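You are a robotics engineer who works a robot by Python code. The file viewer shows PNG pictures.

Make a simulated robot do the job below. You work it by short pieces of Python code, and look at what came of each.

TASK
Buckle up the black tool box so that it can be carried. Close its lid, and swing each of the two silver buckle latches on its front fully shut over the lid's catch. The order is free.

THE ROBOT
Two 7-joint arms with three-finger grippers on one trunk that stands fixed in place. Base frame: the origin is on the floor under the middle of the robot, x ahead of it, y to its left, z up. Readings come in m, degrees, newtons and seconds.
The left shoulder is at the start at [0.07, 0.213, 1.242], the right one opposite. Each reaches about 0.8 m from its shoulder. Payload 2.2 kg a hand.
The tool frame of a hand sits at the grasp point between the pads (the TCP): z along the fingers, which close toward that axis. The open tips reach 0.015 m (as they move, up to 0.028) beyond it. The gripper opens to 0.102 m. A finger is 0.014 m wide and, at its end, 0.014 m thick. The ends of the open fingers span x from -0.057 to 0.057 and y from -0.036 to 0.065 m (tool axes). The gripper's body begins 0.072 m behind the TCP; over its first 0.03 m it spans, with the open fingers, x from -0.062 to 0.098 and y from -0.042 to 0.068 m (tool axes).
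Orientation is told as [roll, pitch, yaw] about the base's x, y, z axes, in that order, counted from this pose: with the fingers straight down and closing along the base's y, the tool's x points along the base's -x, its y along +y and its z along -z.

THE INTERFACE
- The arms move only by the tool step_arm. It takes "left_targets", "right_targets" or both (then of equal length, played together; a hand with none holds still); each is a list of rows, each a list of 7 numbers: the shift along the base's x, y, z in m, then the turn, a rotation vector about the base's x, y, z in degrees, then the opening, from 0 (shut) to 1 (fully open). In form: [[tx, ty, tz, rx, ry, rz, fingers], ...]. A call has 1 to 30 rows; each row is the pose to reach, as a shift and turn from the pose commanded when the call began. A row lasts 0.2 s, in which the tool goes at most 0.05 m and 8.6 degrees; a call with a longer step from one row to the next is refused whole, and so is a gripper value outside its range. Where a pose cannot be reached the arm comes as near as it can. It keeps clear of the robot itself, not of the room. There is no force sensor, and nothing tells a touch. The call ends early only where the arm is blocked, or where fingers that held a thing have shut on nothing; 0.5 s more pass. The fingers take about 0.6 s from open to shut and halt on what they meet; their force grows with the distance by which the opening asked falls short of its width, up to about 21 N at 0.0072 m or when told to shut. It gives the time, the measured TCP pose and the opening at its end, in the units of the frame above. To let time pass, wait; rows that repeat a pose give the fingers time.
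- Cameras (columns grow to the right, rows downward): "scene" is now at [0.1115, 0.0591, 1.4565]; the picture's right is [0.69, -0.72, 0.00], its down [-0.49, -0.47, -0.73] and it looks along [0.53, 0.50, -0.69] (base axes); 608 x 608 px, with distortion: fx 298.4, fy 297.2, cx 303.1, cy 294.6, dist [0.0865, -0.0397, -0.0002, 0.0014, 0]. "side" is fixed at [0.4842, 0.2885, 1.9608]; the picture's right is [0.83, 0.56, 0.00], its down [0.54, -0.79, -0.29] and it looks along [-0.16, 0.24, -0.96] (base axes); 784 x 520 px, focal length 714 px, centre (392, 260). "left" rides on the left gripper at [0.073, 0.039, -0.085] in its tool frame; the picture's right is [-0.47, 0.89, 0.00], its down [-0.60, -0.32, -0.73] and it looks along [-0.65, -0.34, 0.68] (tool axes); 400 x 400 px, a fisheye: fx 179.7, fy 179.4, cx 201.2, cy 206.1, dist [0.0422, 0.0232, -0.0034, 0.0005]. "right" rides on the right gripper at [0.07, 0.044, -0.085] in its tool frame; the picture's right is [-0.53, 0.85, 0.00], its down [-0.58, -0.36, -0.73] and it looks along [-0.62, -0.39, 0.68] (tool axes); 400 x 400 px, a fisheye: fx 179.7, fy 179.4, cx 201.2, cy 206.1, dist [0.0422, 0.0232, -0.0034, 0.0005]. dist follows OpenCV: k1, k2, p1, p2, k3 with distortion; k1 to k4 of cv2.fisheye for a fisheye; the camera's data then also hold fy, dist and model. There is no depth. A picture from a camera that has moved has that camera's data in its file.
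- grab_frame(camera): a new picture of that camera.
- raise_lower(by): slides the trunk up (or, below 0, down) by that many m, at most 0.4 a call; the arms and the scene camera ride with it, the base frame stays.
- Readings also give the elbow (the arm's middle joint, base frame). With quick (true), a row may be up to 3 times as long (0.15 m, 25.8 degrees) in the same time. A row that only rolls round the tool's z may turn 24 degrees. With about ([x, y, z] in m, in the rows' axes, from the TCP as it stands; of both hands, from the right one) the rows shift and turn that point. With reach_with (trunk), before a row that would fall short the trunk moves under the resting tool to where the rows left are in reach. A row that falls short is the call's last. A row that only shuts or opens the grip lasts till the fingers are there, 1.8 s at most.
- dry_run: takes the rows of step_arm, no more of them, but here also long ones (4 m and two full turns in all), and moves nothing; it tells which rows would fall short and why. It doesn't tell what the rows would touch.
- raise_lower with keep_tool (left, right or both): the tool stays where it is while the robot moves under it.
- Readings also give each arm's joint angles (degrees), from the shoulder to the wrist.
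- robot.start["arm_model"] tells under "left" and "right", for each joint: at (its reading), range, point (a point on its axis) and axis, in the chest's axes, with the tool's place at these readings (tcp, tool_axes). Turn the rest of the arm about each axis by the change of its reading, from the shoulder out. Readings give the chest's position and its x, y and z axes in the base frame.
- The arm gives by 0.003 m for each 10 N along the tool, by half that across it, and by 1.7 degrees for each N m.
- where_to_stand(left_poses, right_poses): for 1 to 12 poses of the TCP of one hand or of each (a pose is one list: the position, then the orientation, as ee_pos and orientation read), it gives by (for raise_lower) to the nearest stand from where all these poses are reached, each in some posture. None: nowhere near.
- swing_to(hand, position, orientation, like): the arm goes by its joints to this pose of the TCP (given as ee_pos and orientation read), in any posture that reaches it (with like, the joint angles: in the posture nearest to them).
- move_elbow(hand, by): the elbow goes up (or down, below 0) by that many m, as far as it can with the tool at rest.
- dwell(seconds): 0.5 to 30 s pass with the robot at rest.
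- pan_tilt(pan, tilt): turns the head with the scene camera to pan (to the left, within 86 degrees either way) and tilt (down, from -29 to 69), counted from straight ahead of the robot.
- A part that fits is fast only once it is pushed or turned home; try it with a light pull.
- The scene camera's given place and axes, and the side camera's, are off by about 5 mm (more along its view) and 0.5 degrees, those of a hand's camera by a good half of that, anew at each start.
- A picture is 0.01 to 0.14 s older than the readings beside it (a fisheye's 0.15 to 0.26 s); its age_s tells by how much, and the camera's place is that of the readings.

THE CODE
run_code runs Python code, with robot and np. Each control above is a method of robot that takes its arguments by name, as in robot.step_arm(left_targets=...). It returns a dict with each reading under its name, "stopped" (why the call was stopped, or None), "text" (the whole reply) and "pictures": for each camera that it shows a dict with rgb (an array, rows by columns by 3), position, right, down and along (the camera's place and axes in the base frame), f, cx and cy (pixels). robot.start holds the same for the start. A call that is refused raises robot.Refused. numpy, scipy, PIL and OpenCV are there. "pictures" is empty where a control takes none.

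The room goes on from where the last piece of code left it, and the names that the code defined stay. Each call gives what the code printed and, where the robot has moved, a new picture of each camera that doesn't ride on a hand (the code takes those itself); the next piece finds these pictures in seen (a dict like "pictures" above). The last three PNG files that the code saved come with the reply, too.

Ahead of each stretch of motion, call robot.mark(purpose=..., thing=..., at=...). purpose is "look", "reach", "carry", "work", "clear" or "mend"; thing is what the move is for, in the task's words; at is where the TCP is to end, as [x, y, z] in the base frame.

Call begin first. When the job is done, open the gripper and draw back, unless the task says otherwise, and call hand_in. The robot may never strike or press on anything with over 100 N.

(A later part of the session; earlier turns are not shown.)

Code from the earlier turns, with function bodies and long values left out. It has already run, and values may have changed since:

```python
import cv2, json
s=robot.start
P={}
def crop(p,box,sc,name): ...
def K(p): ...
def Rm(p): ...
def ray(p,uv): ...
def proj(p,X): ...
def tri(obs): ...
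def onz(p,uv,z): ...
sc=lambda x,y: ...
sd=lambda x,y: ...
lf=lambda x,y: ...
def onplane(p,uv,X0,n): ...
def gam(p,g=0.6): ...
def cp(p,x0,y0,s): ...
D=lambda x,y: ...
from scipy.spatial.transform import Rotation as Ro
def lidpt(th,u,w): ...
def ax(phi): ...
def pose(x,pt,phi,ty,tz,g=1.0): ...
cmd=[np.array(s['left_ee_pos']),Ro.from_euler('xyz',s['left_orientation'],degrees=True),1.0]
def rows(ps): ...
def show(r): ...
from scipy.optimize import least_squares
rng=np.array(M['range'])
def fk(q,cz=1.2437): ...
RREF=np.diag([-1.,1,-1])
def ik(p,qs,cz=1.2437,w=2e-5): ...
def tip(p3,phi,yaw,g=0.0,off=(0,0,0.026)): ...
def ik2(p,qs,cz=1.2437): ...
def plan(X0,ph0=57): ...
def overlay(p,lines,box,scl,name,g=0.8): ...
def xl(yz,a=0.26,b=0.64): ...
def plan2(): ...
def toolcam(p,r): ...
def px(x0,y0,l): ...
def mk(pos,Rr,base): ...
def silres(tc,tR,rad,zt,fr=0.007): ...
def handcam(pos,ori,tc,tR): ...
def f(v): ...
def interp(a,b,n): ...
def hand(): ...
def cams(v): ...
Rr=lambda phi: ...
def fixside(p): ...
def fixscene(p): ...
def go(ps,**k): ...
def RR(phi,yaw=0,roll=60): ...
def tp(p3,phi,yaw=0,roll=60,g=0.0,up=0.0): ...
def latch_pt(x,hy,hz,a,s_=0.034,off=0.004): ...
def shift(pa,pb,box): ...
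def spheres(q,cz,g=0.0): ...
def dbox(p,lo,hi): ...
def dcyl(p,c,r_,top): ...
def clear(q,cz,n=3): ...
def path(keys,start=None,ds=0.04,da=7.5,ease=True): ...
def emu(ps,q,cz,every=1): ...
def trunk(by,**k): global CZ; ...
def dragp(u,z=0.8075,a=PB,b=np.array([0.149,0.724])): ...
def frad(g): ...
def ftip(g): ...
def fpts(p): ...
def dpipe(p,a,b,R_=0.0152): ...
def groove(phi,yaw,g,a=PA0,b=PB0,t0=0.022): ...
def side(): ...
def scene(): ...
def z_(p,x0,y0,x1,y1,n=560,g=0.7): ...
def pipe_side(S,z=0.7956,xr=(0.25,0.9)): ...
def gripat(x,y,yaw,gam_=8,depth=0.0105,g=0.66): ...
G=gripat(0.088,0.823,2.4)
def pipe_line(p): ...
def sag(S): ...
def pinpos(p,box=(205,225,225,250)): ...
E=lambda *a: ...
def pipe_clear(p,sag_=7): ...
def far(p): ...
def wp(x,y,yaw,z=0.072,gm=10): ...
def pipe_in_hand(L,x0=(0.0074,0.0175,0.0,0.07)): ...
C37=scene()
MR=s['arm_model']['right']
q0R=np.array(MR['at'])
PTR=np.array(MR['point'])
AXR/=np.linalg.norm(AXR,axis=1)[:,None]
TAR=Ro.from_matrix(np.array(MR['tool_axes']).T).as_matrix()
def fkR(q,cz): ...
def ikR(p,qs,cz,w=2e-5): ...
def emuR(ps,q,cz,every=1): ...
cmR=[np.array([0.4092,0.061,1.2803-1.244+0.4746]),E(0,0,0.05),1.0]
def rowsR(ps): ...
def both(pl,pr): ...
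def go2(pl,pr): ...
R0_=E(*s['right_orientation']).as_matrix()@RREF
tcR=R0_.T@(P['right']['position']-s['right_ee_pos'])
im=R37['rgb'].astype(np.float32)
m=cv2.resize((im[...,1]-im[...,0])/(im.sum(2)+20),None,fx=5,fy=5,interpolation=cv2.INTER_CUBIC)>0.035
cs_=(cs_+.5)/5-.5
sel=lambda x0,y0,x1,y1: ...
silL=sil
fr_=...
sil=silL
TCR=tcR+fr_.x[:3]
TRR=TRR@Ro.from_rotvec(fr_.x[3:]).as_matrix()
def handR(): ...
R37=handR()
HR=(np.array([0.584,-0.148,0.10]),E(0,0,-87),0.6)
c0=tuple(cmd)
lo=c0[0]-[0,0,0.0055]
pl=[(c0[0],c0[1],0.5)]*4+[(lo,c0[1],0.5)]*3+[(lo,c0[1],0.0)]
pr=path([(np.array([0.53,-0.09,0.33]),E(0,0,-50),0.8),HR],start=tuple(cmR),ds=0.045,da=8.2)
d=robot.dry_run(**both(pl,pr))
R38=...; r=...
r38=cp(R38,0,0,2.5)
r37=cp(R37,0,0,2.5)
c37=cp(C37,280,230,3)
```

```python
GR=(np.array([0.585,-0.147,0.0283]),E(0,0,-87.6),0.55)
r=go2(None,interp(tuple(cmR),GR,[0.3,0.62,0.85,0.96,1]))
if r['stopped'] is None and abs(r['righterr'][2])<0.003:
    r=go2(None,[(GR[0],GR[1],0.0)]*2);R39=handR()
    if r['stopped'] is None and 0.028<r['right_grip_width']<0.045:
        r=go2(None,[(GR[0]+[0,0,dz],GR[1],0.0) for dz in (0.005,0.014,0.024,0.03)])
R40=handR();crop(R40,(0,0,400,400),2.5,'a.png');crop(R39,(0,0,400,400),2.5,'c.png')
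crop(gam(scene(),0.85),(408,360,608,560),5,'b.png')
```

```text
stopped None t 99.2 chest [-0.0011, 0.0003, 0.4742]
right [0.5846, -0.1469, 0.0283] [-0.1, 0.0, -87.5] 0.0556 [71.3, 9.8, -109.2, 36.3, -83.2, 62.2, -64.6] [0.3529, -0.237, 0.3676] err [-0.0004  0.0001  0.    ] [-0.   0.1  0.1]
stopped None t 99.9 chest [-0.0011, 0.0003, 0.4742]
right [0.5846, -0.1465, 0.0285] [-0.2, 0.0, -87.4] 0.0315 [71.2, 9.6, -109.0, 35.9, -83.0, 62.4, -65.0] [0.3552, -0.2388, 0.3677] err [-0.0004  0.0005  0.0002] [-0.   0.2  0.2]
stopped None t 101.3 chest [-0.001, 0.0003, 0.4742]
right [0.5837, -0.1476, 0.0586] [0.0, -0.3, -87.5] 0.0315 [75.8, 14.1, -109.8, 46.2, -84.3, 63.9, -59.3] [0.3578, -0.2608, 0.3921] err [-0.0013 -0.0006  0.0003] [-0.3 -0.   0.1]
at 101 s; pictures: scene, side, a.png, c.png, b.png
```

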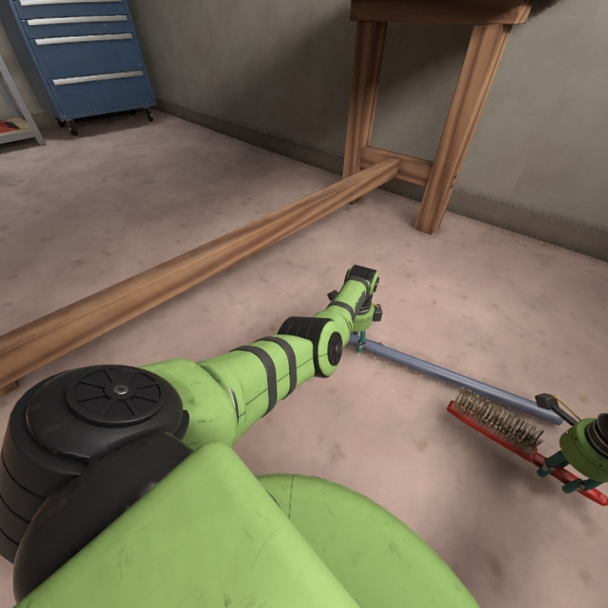

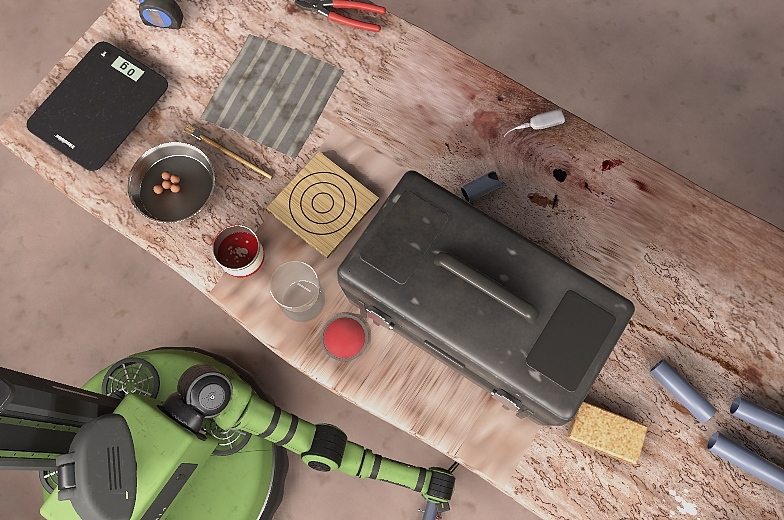

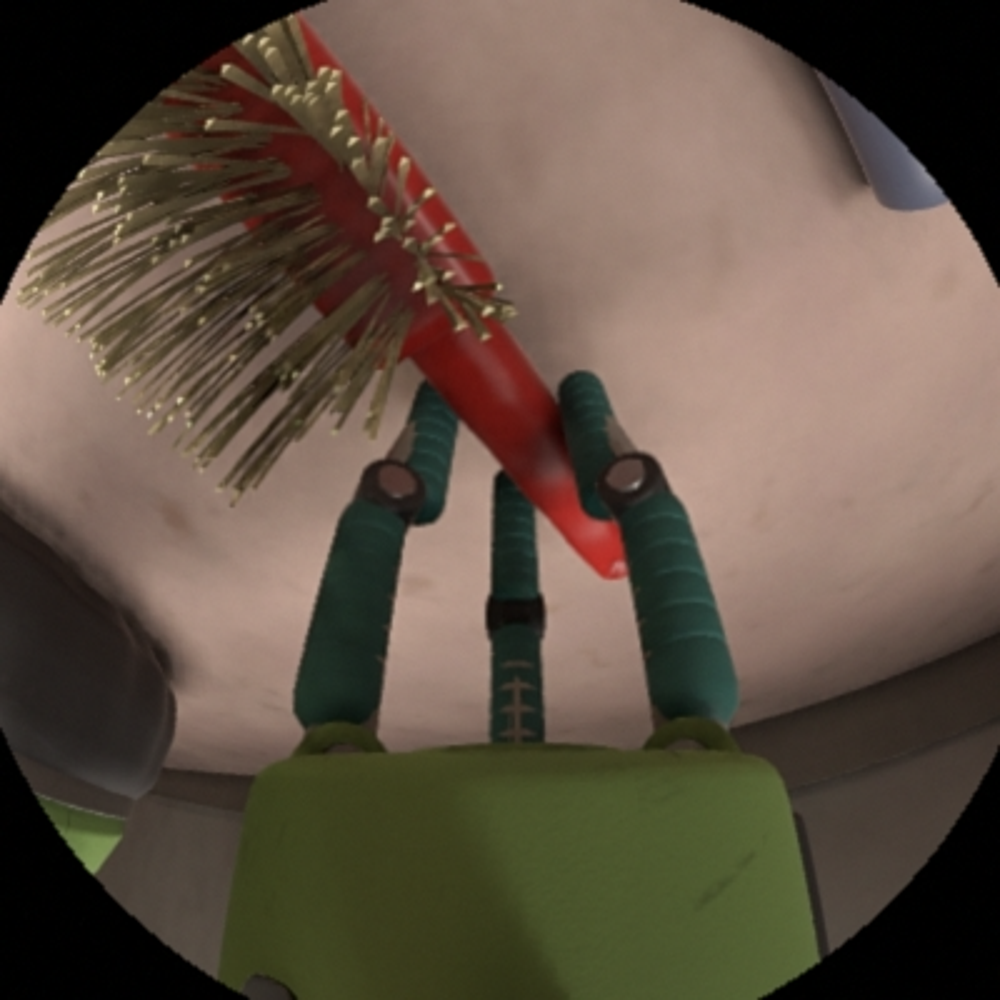

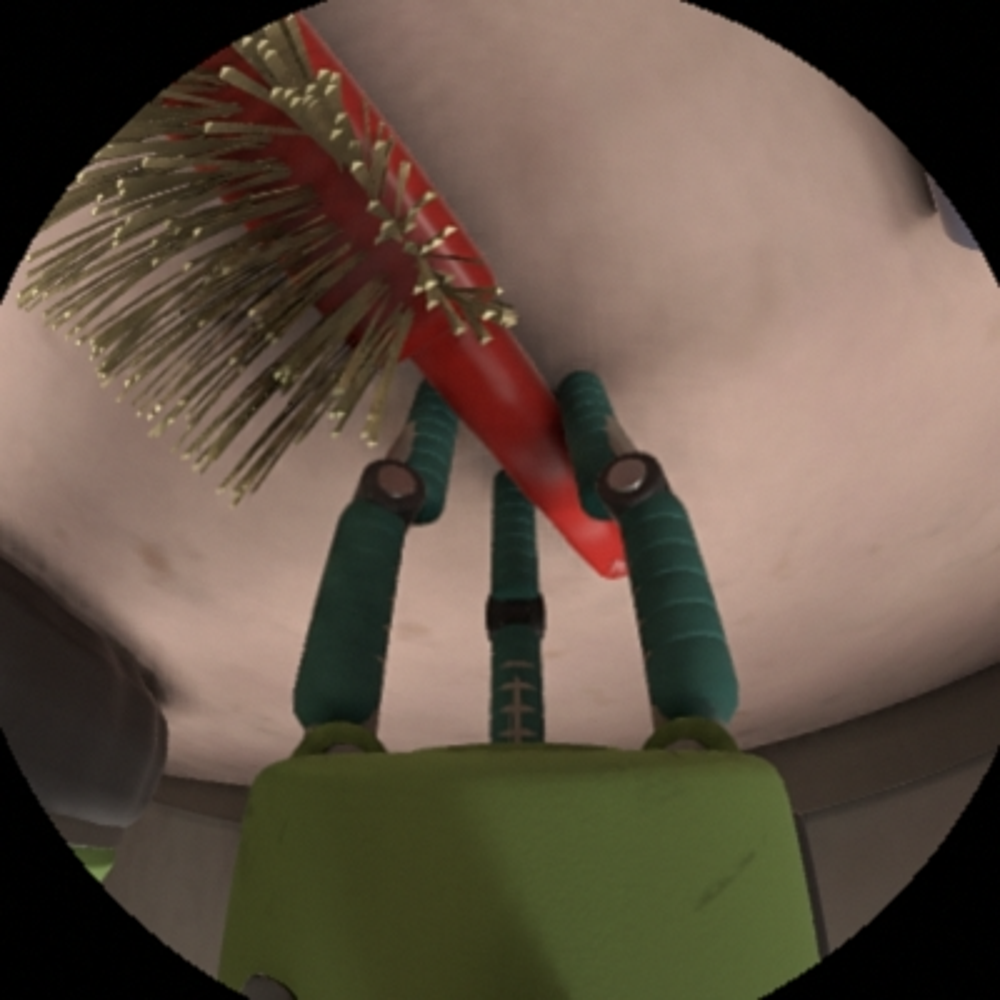

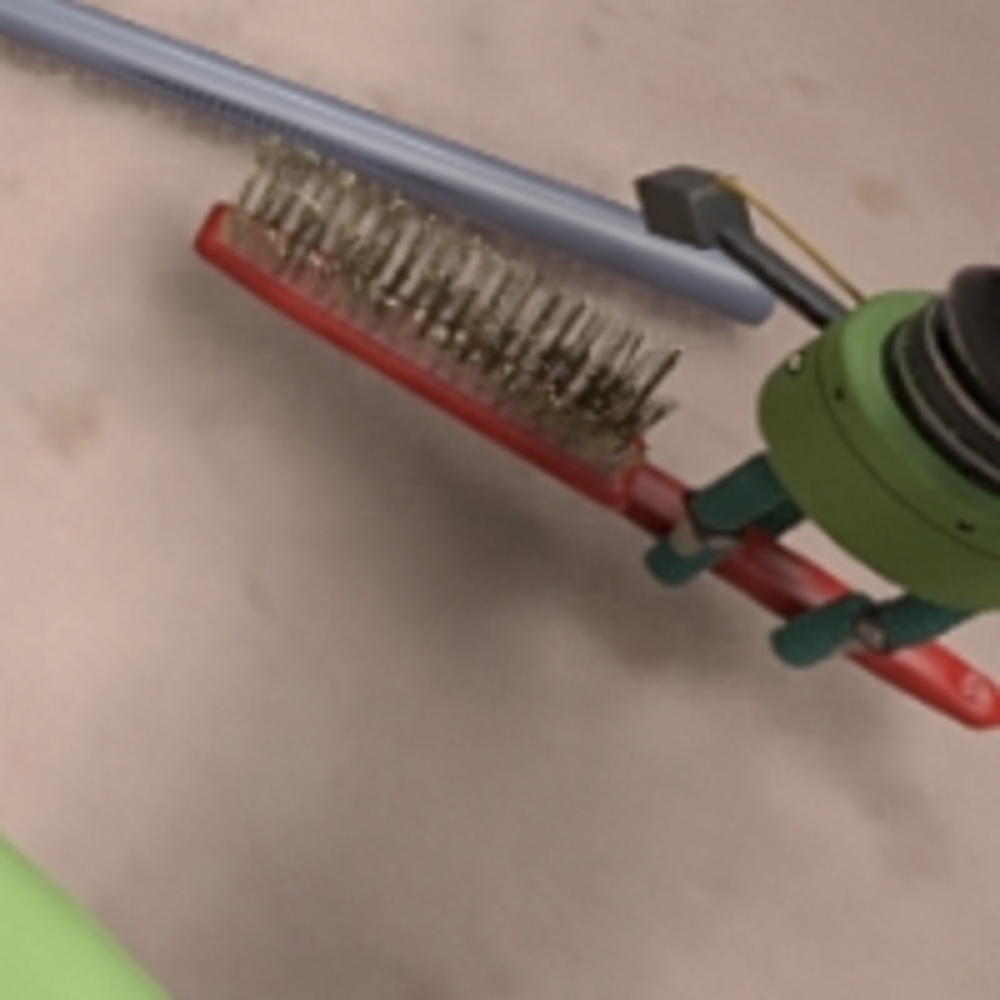

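```python
pl=path([(np.array([0.595,0.335,0.10]),E(6,-4,-62),0.0),(np.array([0.62,0.335,0.20]),E(36,-3,-24),0.0),(np.array([0.62,0.26,0.305]),E(78,-3,-9),0.0)],da=7)
CR=(np.array([0.56,-0.17,0.33]),E(90,0,0)*E(0,0,-90),0.0)
pr=path([(np.array([0.585,-0.16,0.14]),E(20,0,0)*E(0,0,-88),0.0),CR],start=tuple(cmR),da=7.5)
print(len(pl),len(pr))
emu(pl,r['left_joint angles'],CZ,3);emuR(pr,r['right_joint angles'],CZ,3)
q=np.array(r['left_joint angles']);md=[]
for i,p in enumerate(pl):
    q,_=ik(p,q,CZ);p2=pr[min(i,len(pr)-1)];R=p2[1].as_matrix()@RREF
    B_=[p2[0]+R@np.array([x,0.006,z]) for x in np.linspace(-0.07,0.21,8) for z in (0.02,-0.04)]
    a,b=pipe_line(p);md.append(min([np.linalg.norm(c-x)-r_-0.03 for _,c,r_ in spheres(q,CZ) for x in B_]+[np.linalg.norm(c-x)-0.045 for c in np.linspace(a,b,15) for x in B_]))
print(np.round(md,2))
d=robot.dry_run(**both(pl,pr));print(d['text'])
if 'short' not in d['text'] and min(md)>0.04:
    robot.mark(purpose='mend',thing='hand brush and grey pipe, back to the bench',at=pl[-1][0].round(3).tolist())
    r=go2(pl,pr)
    L41=hand();print(pipe_in_hand(L41));crop(gam(L41,0.9),(0,0,400,400),2.5,'c.png')
    R41=handR();crop(R41,(0,0,400,400),2.5,'a.png')
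```

```text
17 14
0 [0.59  0.331 0.054] [ 50.   3.  29.  42. -19. -86. -91.] 0.0 [0.32 0.24 0.3 ] [(0.12, 'body', 'floor'), (0.125, 'cam', 'floor')]
3 [0.602 0.335 0.13 ] [ 46.  -4.  29.  66. -24. -94. -79.] 0.0 [0.31 0.21 0.28] [(0.19, 'body', 'floor'), (0.191, 'upper', 'bench')]
6 [0.615 0.335 0.168] [ 45.  -9.  24.  73. -36. -89. -61.] 0.0 [0.3  0.18 0.28] [(0.191, 'upper', 'bench'), (0.215, 'body', 'floor')]
9 [0.62  0.335 0.206] [ 45. -12.  18.  73. -51. -87. -42.] 0.0 [0.3  0.16 0.28] [(0.191, 'upper', 'bench'), (0.222, 'elbow', 'floor')]
12 [0.62  0.31  0.252] [ 45. -14.   6.  68. -69. -88. -26.] 0.0 [0.3  0.14 0.29] [(0.191, 'upper', 'bench'), (0.224, 'elbow', 'floor')]
15 [0.62  0.267 0.298] [ 51. -16.  -4.  52. -84. -96. -10.] 0.0 [0.31 0.13 0.31] [(0.191, 'upper', 'bench'), (0.25, 'elbow', 'floor')]
16 [0.62  0.26  0.305] [ 52. -16.  -5.  49. -85. -97.  -8.] 0.0 [0.32 0.13 0.32] [(0.191, 'upper', 'bench'), (0.257, 'elbow', 'floor')]
0 [ 0.585 -0.15   0.075] [  77.   18. -108.   50.  -82.   64.  -61.] 0.0 [ 0.36 -0.28  0.4 ] [ 0.59 -0.16  0.29]
3 [ 0.585 -0.161  0.157] [ 79.  33. -95.  60. -68.  65. -72.] 0.0 [ 0.33 -0.35  0.42] [ 0.59 -0.25  0.35]
6 [ 0.581 -0.166  0.225] [ 76.  40. -84.  59. -52.  71. -84.] 0.0 [ 0.31 -0.38  0.42] [ 0.58 -0.32  0.37]
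9 [ 0.573 -0.169  0.283] [ 70.  43. -73.  57. -36.  76. -91.] 0.0 [ 0.3 -0.4  0.4] [ 0.57 -0.37  0.37]
12 [ 0.562 -0.17   0.325] [ 62.  44. -65.  56. -21.  80. -96.] 0.0 [ 0.29 -0.4   0.38] [ 0.56 -0.38  0.34]
13 [ 0.56 -0.17  0.33] [ 61.  43. -63.  57. -19.  81. -97.] 0.0 [ 0.28 -0.4   0.37] [ 0.56 -0.38  0.33]
[0.07 0.1  0.14 0.18 0.19 0.19 0.19 0.2  0.21 0.22 0.23 0.22 0.2  0.18 0.15 0.13 0.12]
every row is in reach
stopped None t 105.3 chest [-0.0009, 0.0003, 0.4739]
left [0.6193, 0.259, 0.3036] [77.9, -2.8, -9.5] 0.0439 [51.8, -14.3, -9.1, 49.4, -81.0, -98.7, -8.1] [0.3167, 0.1331, 0.317] err [-0.0007 -0.001  -0.0014] [-0.1  0.2 -0.5]
right [0.5592, -0.1713, 0.3277] [-177.9, 89.6, 92.2] 0.0315 [61.5, 43.6, -64.7, 56.2, -17.9, 80.8, -97.5] [0.2855, -0.4011, 0.3713] err [-0.0008 -0.0013 -0.0023] [0.4 0.  0.1]
y 0.0088 z 0.0176 yaw -0.0 sag 0.3
solution.py:74: UserWarning: Gimbal lock detected. Setting third angle to zero since it is not possible to uniquely determine all angles.
at 105 s; pictures: scene, side, c.png, a.png
```

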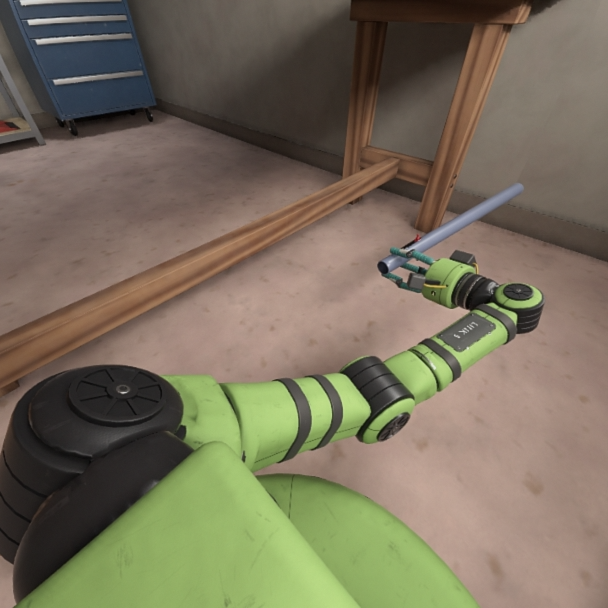

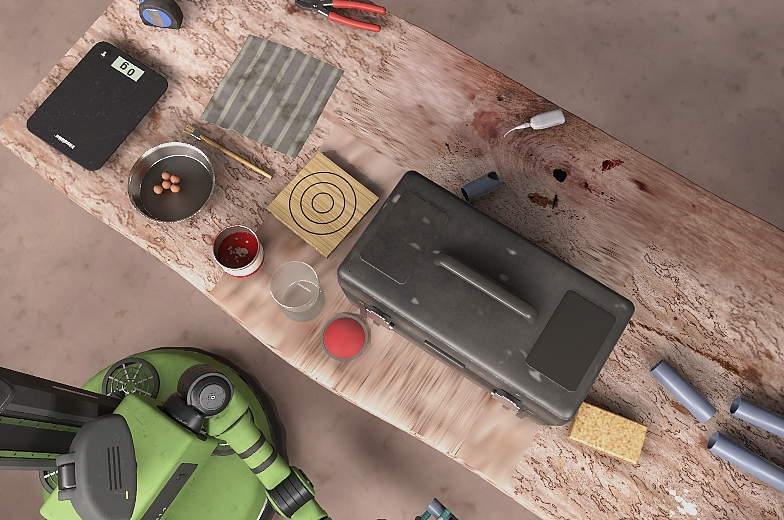

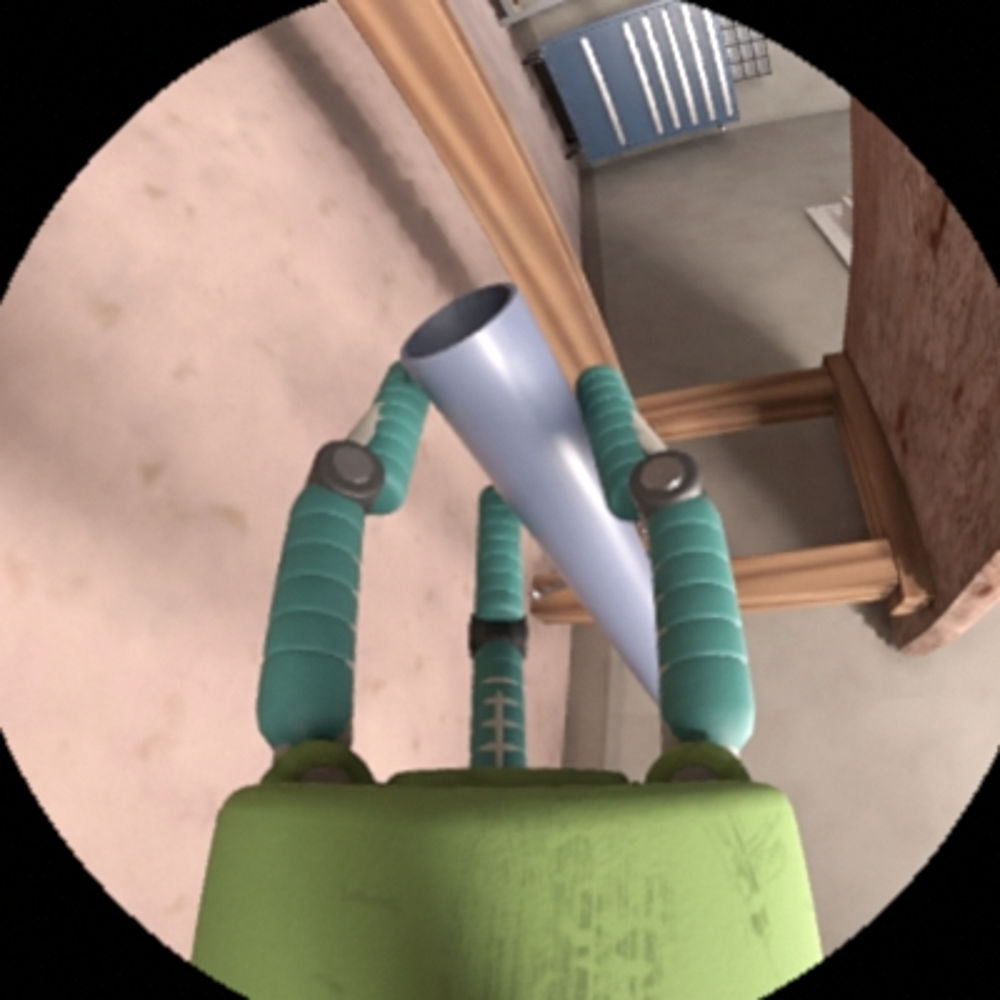

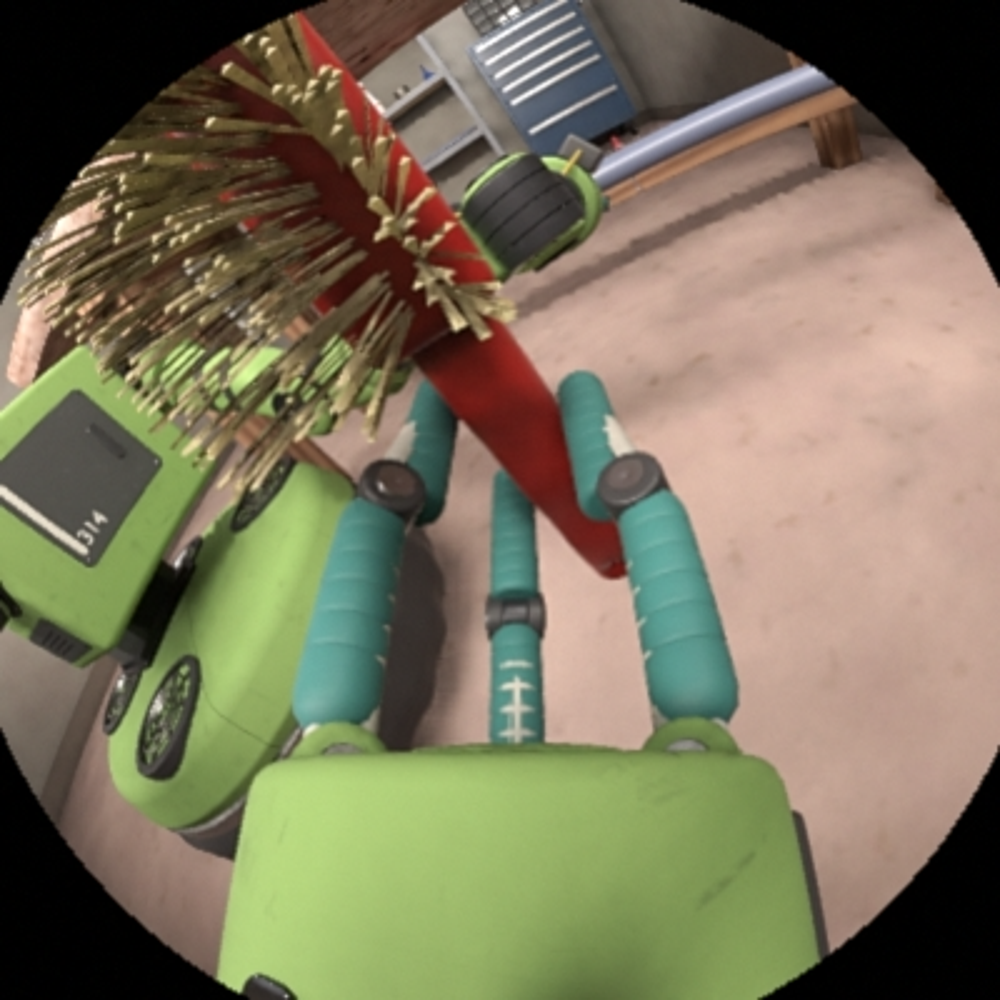

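```python
import warnings;warnings.filterwarnings('ignore')
def trunk2(by):
    r=trunk(by);cmR[0]=cmR[0]+[0,0,by];print('right',r['right_ee_pos'],r['right_grip_width'],(np.array(r['right_ee_pos'])-cmR[0]).round(4));return r
robot.mark(purpose='mend',thing='grey pipe, back to its place',at=G[0].round(3).tolist())
r=trunk2(0.388)
if r['stopped'] is None and np.abs(r['err']).max()<0.005 and r['left_grip_width']>0.04:
    r=trunk2(0.388)
G2=gripat(0.088,0.823,3.3,g=0.0)
top=(G2[0]+[0,0.001,0.20],E(8,-3,3.3),0.0)
keys=[(np.array([0.48,0.5,1.11]),E(78,-3,-8),0.0),(np.array([0.27,0.72,1.11]),E(76,-3,-4),0.0),(np.array([0.13,0.81,1.08]),E(48,-3,1),0.0),top]
ps=path(keys,da=8,ds=0.042);print(len(ps))
q=emu(ps,r['left_joint angles'],CZ,3)
print([pipe_clear(p,4)[0] for p in ps[::3]])
print(robot.dry_run(left_targets=rows(ps))['text'])
L42=hand();print(pipe_in_hand(L42));crop(gam(L42,0.9),(0,0,400,400),2,'c.png')
R42=handR();crop(R42,(0,0,400,400),2,'a.png')
```

```text
{'stopped': None, 't': 110.2, 'left_ee_pos': [0.6194, 0.2596, 0.6896], 'left_orientation': [77.8, -2.9, -9.6], 'left_grip_width': 0.0439, 'left_joint angles': [51.8, -14.3, -9.1, 48.9, -80.9, -98.6, -7.7], 'left_elbow': [0.3155, 0.135, 0.7024], 'chest position': [-0.0001, 0.0007, 0.8621]}
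err [-0.0006 -0.0004 -0.0034]
right [0.5603, -0.1706, 0.7149] 0.0315 [ 0.0003 -0.0006 -0.0031]
{'stopped': None, 't': 115.2, 'left_ee_pos': [0.6192, 0.2617, 1.0797], 'left_orientation': [77.8, -2.9, -9.6], 'left_grip_width': 0.0439, 'left_joint angles': [51.8, -14.4, -9.0, 49.0, -81.1, -98.6, -7.7], 'left_elbow': [0.3145, 0.1358, 1.0947], 'chest position': [0.001, 0.0002, 1.2517]}
err [-0.0008  0.0017 -0.0013]
right [0.5595, -0.1702, 1.1037] 0.0315 [-0.0005 -0.0002 -0.0023]
25
0 [0.611 0.28  1.084] [ 49. -12.  -9.  57. -81. -98. -12.] 0.0 [0.31 0.14 1.08] [(0.264, 'elbow', 'beaker'), (0.271, 'upper', 'beaker')]
3 [0.554 0.388 1.101] [ 36.  -1.  -4.  86. -76. -93. -29.] 0.0 [0.27 0.2  1.02] [(0.178, 'elbow', 'beaker'), (0.185, 'upper', 'beaker')]
6 [0.487 0.491 1.11 ] [ 26.   8.   6. 104. -66. -87. -39.] 0.0 [0.23 0.26 1.  ] [(0.108, 'elbow', 'beaker'), (0.115, 'upper', 'beaker')]
9 [0.41  0.587 1.11 ] [ 16.  17.  22. 113. -51. -82. -46.] 0.0 [0.18 0.31 0.98] [(0.064, 'elbow', 'beaker'), (0.071, 'upper', 'beaker')]
12 [0.323 0.674 1.11 ] [  6.  23.  41. 116. -35. -75. -51.] 0.0 [0.12 0.35 0.98] [(0.056, 'elbow', 'beaker'), (0.063, 'upper', 'beaker')]
15 [0.228 0.752 1.106] [ -1.  30.  61. 111. -14. -76. -61.] 0.0 [0.08 0.39 1.  ] [(0.077, 'elbow', 'beaker'), (0.078, 'elbow', 'can')]
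18 [0.132 0.81  1.081] [ -4.  43.  79.  93.   3. -86. -74.] 0.0 [0.06 0.44 1.05] [(0.117, 'elbow', 'beaker'), (0.122, 'elbow', 'can')]
21 [0.098 0.813 1.046] [ -4.  56.  86.  69.   8. -99. -80.] 0.0 [0.06 0.48 1.11] [(0.169, 'elbow', 'beaker'), (0.176, 'elbow', 'box')]
24 [0.089 0.814 1.012] [ -3.  71.  86.  33.   9. -96. -83.] 0.0 [0.07 0.51 1.18] [(0.201, 'body', 'box'), (0.22, 'box2', 'box')]
[(0.191, 'box'), (0.14, 'box'), (0.117, 'handle'), (0.106, 'handle'), (0.138, 'box'), (0.153, 'box'), (0.169, 'box'), (0.147, 'box'), (0.13, 'box')]
every row is in reach
y 0.0085 z 0.0155 yaw -0.0 sag 0.3
at 115 s; pictures: scene, side, c.png, a.png
```

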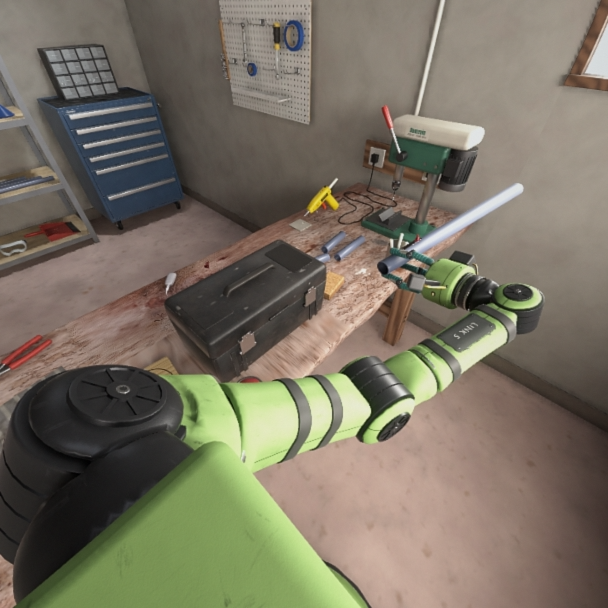

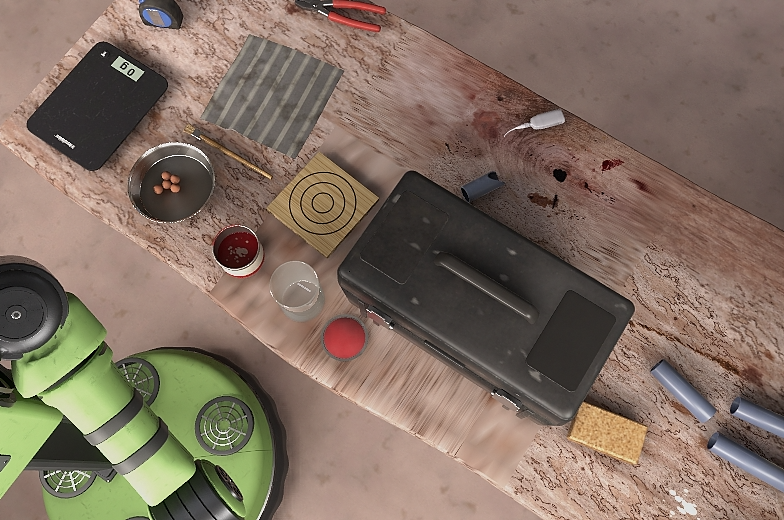

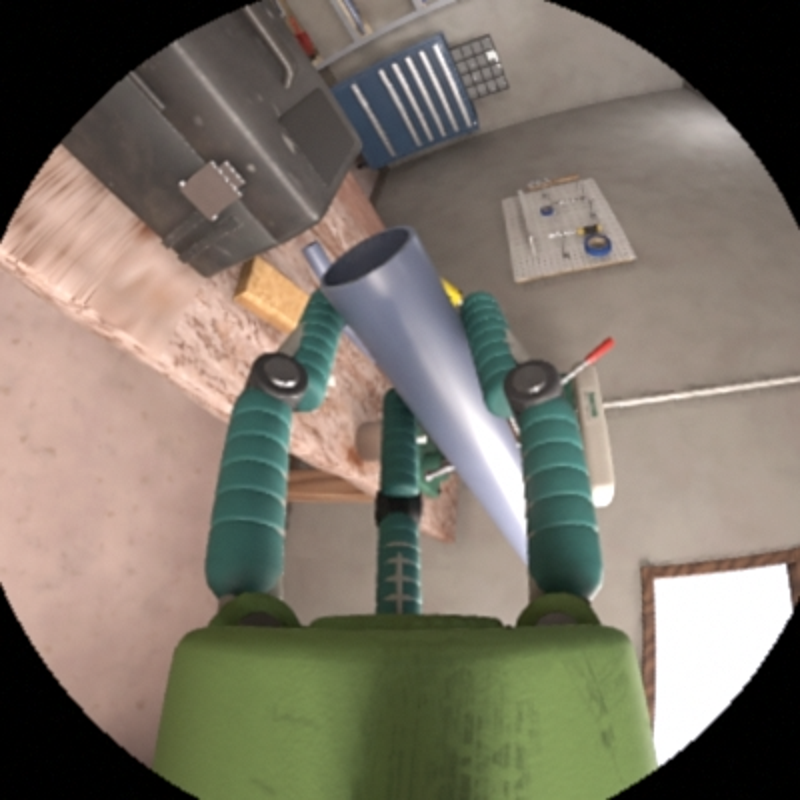

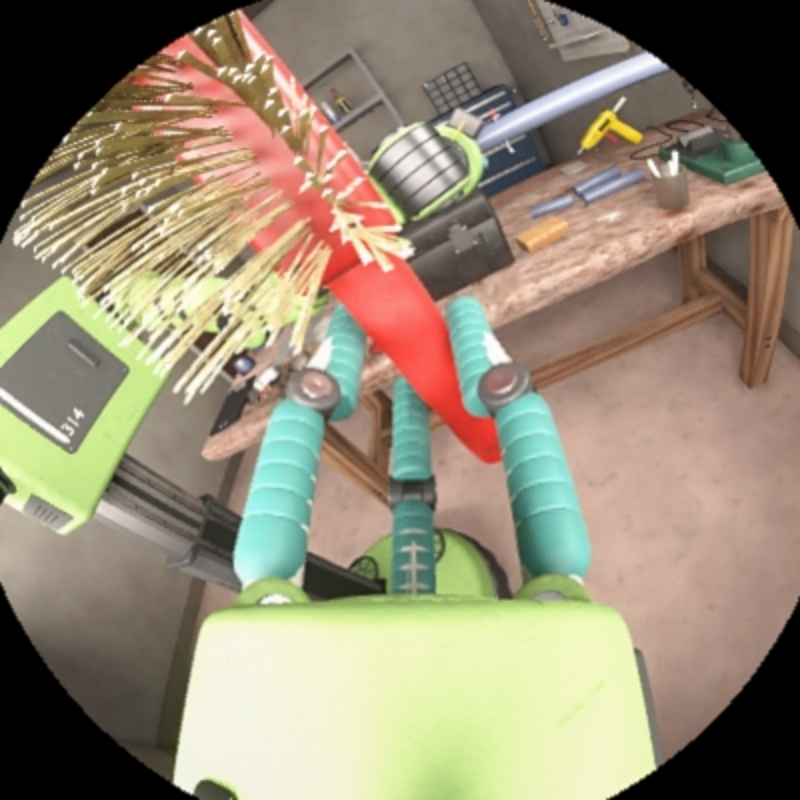

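```python
r=go(ps)
if r['stopped'] is None and np.abs(r['err']).max()<0.005 and r['left_grip_width']>0.04 and clear(np.array(r['left_joint angles']),CZ-0.16)[0][0]>0.04:
    r=trunk2(-0.16)
L43=hand();print(pipe_in_hand(L43));overlay(L43,[pipe_line(cmd)],(0,0,400,400),2.5,'c.png',0.8)
S43=side();overlay(S43,[pipe_line(cmd)],(300,10,660,260),3.2,'a.png',0.85);print(sag(S43))
```

```text
{'stopped': None, 't': 120.7, 'left_ee_pos': [0.0886, 0.815, 1.0111], 'left_orientation': [8.1, -3.2, 3.1], 'left_grip_width': 0.0439, 'left_joint angles': [-5.1, 70.6, 86.5, 34.6, 11.0, -96.5, -82.9], 'left_elbow': [0.0634, 0.5086, 1.1783], 'chest position': [0.0008, 0.0003, 1.2517]}
err [ 0.      0.0007 -0.0008] [ 0.1 -0.2 -0.2]
{'stopped': None, 't': 123.3, 'left_ee_pos': [0.0871, 0.8138, 0.8517], 'left_orientation': [8.1, -3.2, 3.1], 'left_grip_width': 0.0439, 'left_joint angles': [-4.3, 70.7, 86.6, 34.5, 10.2, -96.6, -83.1], 'left_elbow': [0.0647, 0.509, 1.0179], 'chest position': [-0.0001, -0.0003, 1.09]}
err [-0.0015 -0.0005 -0.0002]
right [0.5588, -0.1702, 0.9455] 0.0315 [-0.0012 -0.0002 -0.0005]
y 0.0076 z 0.0174 yaw -0.0 sag -1.1
(np.float64(4.02), np.float64(0.8261))
at 123 s; pictures: scene, side, c.png, a.png
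```

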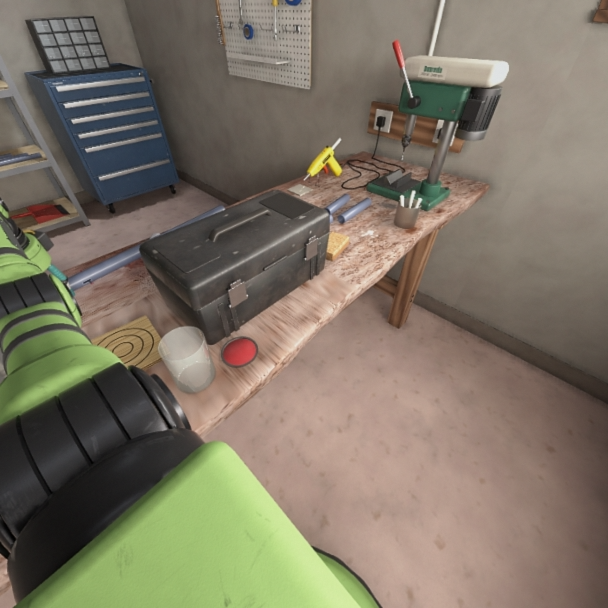

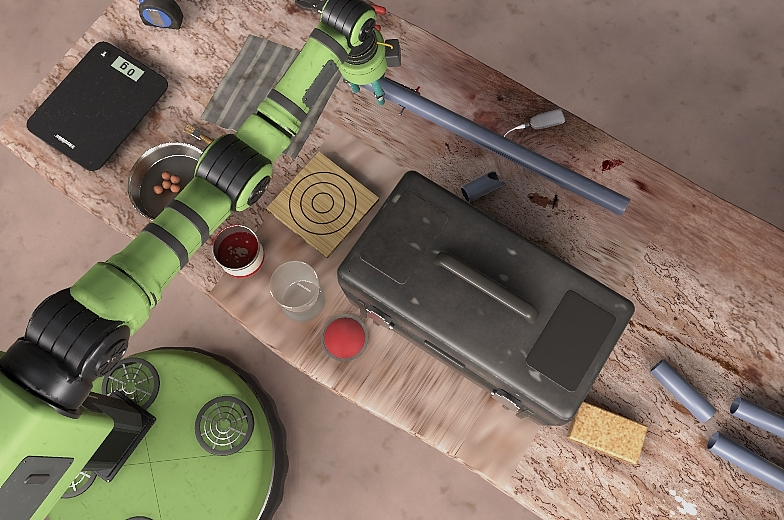

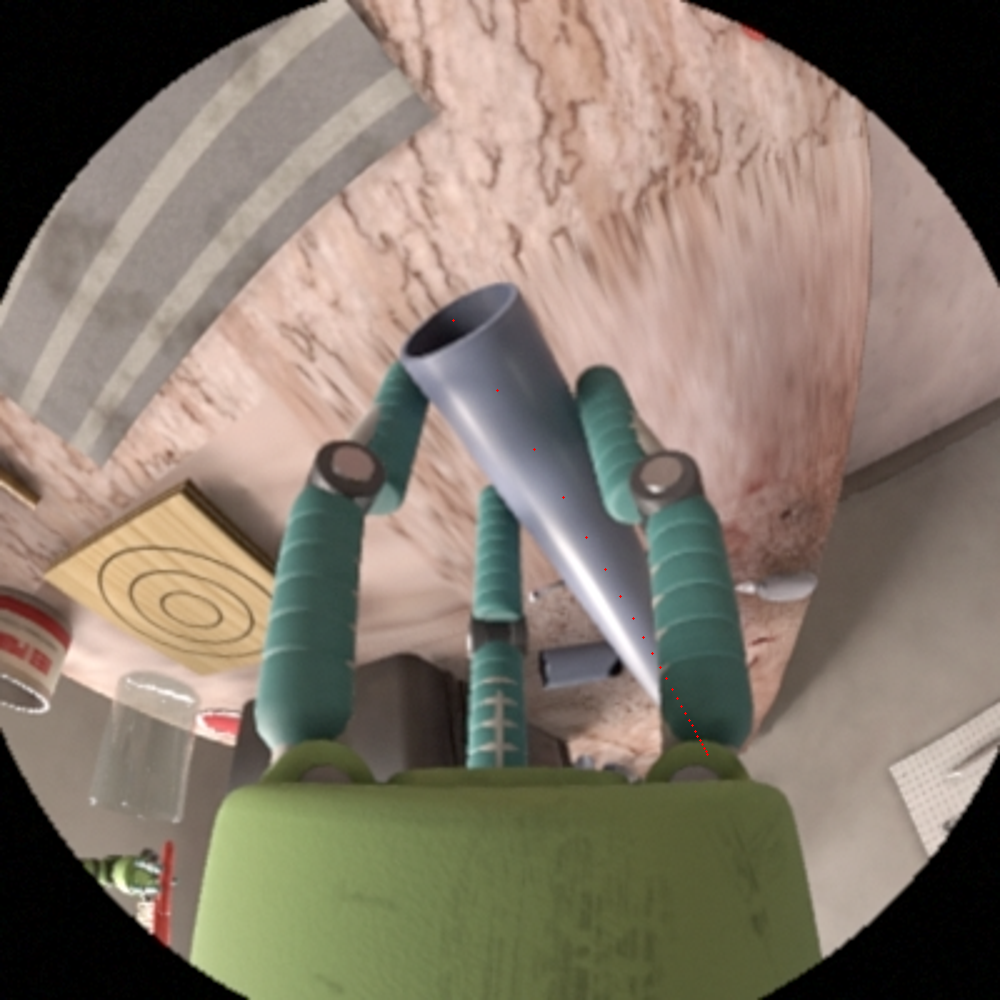

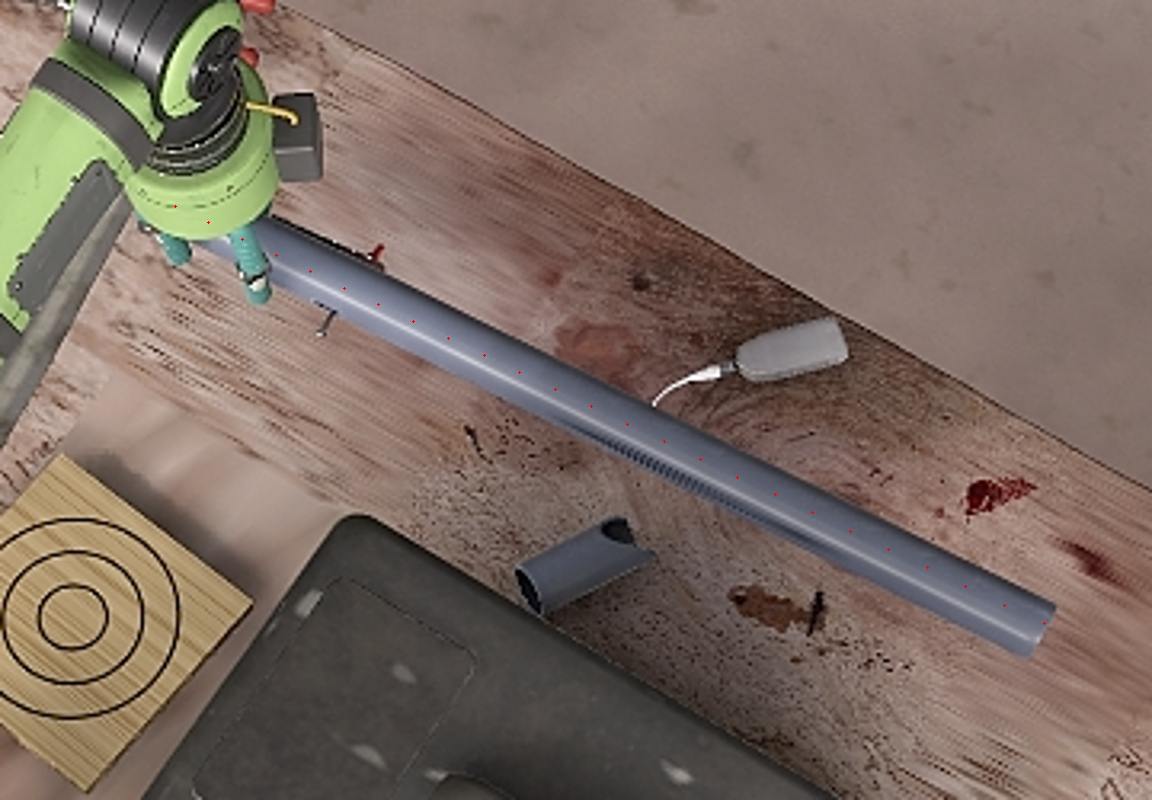

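```python
G2=gripat(0.088,0.823,2.9,g=0.0)
r=go(interp(tuple(cmd),(G2[0]+[0,0,0.0005],G2[1],0.0),[0.2,0.5,0.75,0.9,0.97,1]))
if r['stopped'] is None and np.abs(r['err']).max()<0.004:
    r=go([(cmd[0],cmd[1],0.6)]*2)
L44=hand();overlay(L44,[pipe_line(cmd)],(0,0,400,400),2.5,'c.png',0.8)
S44=side();overlay(S44,[pipe_line(cmd)],(300,10,660,260),3.2,'a.png',0.85)
c,e=pipe_side(S44,xr=(0.17,0.9));print(np.degrees(c[0]),np.polyval(c,[0.088,0.36,0.57]),e)
```

```text
{'stopped': None, 't': 124.6, 'left_ee_pos': [0.0882, 0.8132, 0.812], 'left_orientation': [8.1, -0.5, 2.7], 'left_grip_width': 0.0439, 'left_joint angles': [-2.8, 68.5, 82.0, 31.4, 9.9, -91.4, -82.7], 'left_elbow': [0.0696, 0.5024, 1.0053], 'chest position': [-0.0001, -0.0004, 1.0899]}
err [-0.0003 -0.     -0.0004] [ 0.1 -0.5 -0.2]
{'stopped': None, 't': 125.4, 'left_ee_pos': [0.0886, 0.8132, 0.8117], 'left_orientation': [8.1, -0.5, 2.7], 'left_grip_width': 0.0586, 'left_joint angles': [-2.7, 68.5, 81.9, 31.3, 9.9, -91.2, -82.6], 'left_elbow': [0.0696, 0.5024, 1.0053], 'chest position': [-0.0002, -0.0005, 1.0899]}
err [ 0.0001 -0.     -0.0007] [ 0.1 -0.5 -0.2]
2.376687702300303 [0.82545595 0.83673879 0.8454498 ] [0.17071319 0.56678305]
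at 125 s; pictures: scene, side, c.png, a.png
```

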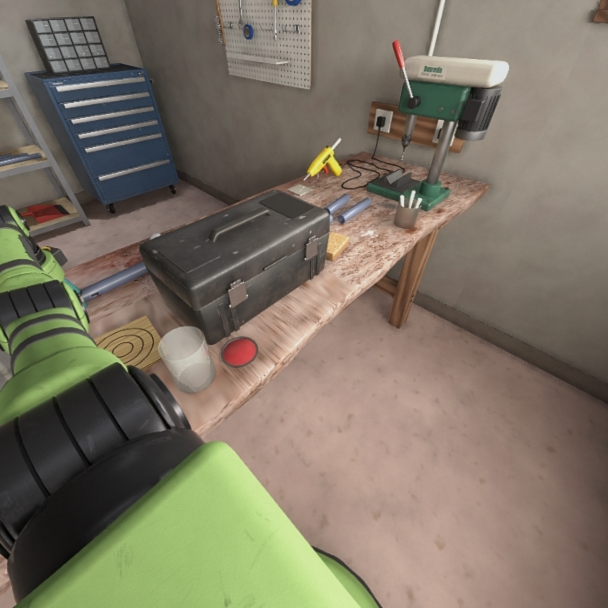

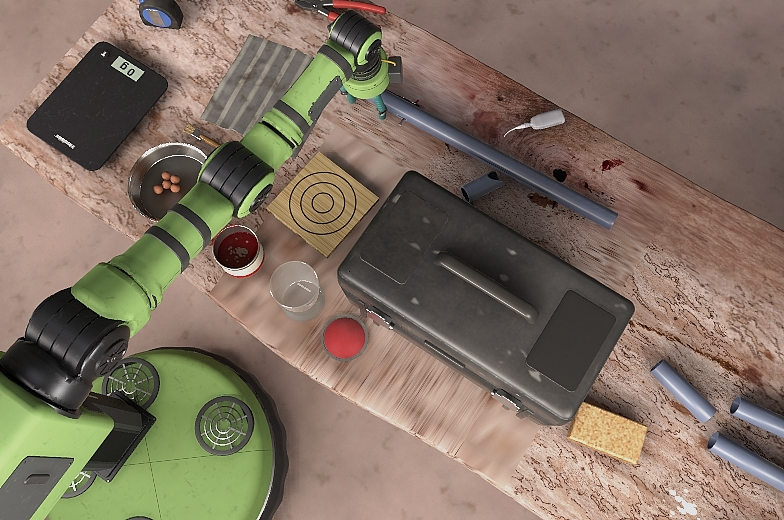

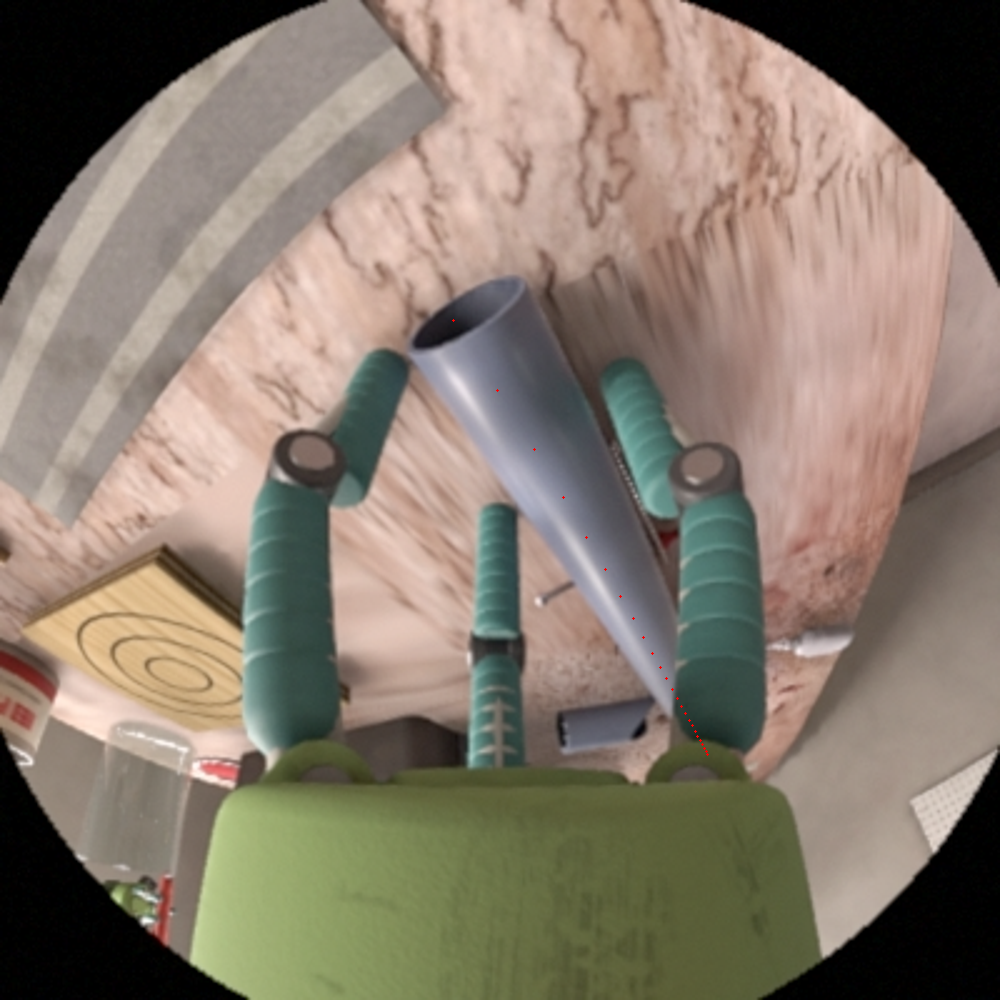

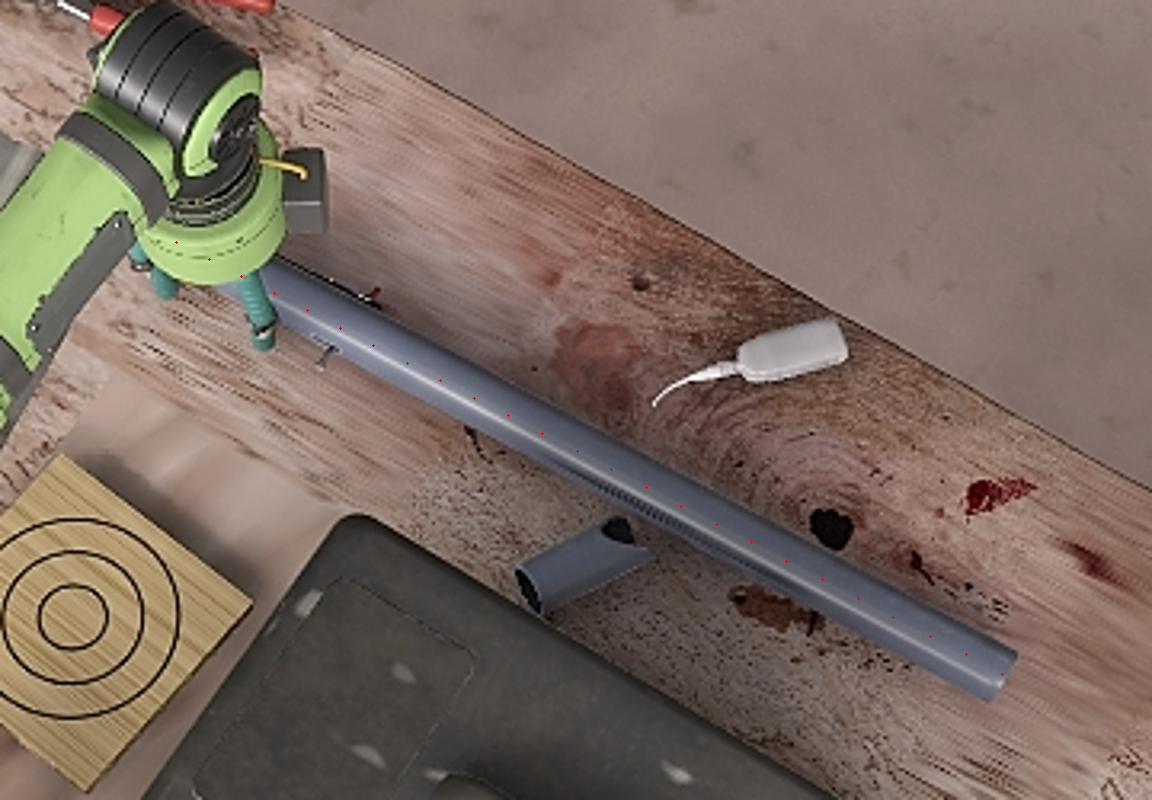

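```python
robot.mark(purpose='mend',thing='grey pipe, back to its place',at=[0.311,0.839,0.837])
r=trunk2(0.084)
S45=side();c,e=pipe_side(S45,xr=(0.17,0.9));print(np.degrees(c[0]),np.polyval(c,[0.088,0.36,0.57]),e)
PA=np.array([e[1]-0.5165,np.polyval(c,e[1]-0.5165),0.7956]);PBn=np.array([e[1],np.polyval(c,e[1]),0.7956])
g1,ro1=groove(44,-51,0.2,PA,PBn,0.019);print(g1[0],ro1)
ps=path([(g1[0]+[0,0,0.022],g1[1],0.2),(g1[0]+[0,0,0.008],g1[1],0.2)],da=8.2)
emu(ps,r['left_joint angles'],CZ,3)
d=robot.dry_run(left_targets=rows(ps+[g1]));print(d['text'])
if 'every row' in d['text']:
    r=go(ps)
    L45=hand();overlay(L45,[(PA,PBn)],(0,0,400,400),2.5,'c.png',0.8)
    S45=side();c,e=pipe_side(S45,xr=(0.17,0.9));print(np.degrees(c[0]),np.polyval(c,[0.088,0.36,0.57]),e)
    crop(gam(S45,0.85),(390,85,600,235),5.5,'a.png')
```

```text
{'stopped': None, 't': 127.2, 'left_ee_pos': [0.0879, 0.8128, 0.8954], 'left_orientation': [8.1, -0.5, 2.7], 'left_grip_width': 0.0586, 'left_joint angles': [-2.9, 68.5, 81.8, 31.3, 10.1, -91.3, -82.6], 'left_elbow': [0.068, 0.5053, 1.0911], 'chest position': [-0.0004, 0.0002, 1.174]}
err [-0.0006 -0.0004 -0.001 ]
right [0.5597, -0.1708, 1.0279] 0.0315 [-0.0003 -0.0008 -0.0021]
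2.3777629144412087 [0.82564847 0.83693641 0.84565137] [0.17072449 0.56678158]
[0.06203895 0.81855332 0.83631775] 0.7796906015673253
0 [0.085 0.814 0.896] [ -5.  65.  85.  38.  11. -92. -86.] 0.0 [0.06 0.5  1.07] [(0.144, 'elbow', 'beaker'), (0.146, 'elbow', 'can')]
3 [0.071 0.817 0.891] [ -11.   52.   96.   57.   19.  -89. -108.] 0.0 [0.04 0.47 1.02] [(0.089, 'elbow', 'can'), (0.096, 'upper', 'can')]
6 [0.063 0.818 0.875] [ -14.   47.  105.   58.   33.  -82. -136.] 0.0 [0.02 0.45 0.99] [(0.068, 'elbow', 'can'), (0.075, 'upper', 'can')]
9 [0.062 0.819 0.844] [ -16.   47.  110.   46.   43.  -76. -159.] 0.0 [0.01 0.45 1.  ] [(0.072, 'elbow', 'can'), (0.079, 'upper', 'can')]
every row is in reach
{'stopped': None, 't': 129.6, 'left_ee_pos': [0.0626, 0.8187, 0.8432], 'left_orientation': [46.0, 0.4, -51.9], 'left_grip_width': 0.0188, 'left_joint angles': [-16.8, 46.4, 109.5, 46.5, 44.5, -75.8, -158.7], 'left_elbow': [0.0036, 0.4483, 0.9946], 'chest position': [-0.0006, 0.0002, 1.174]}
err [ 0.0006  0.0001 -0.0011] [-0.1 -0.1 -0.4]
2.3355736980495854 [0.82601614 0.8371038  0.84566412] [0.17063684 0.5667841 ]
at 130 s; pictures: scene, side, c.png, a.png
```

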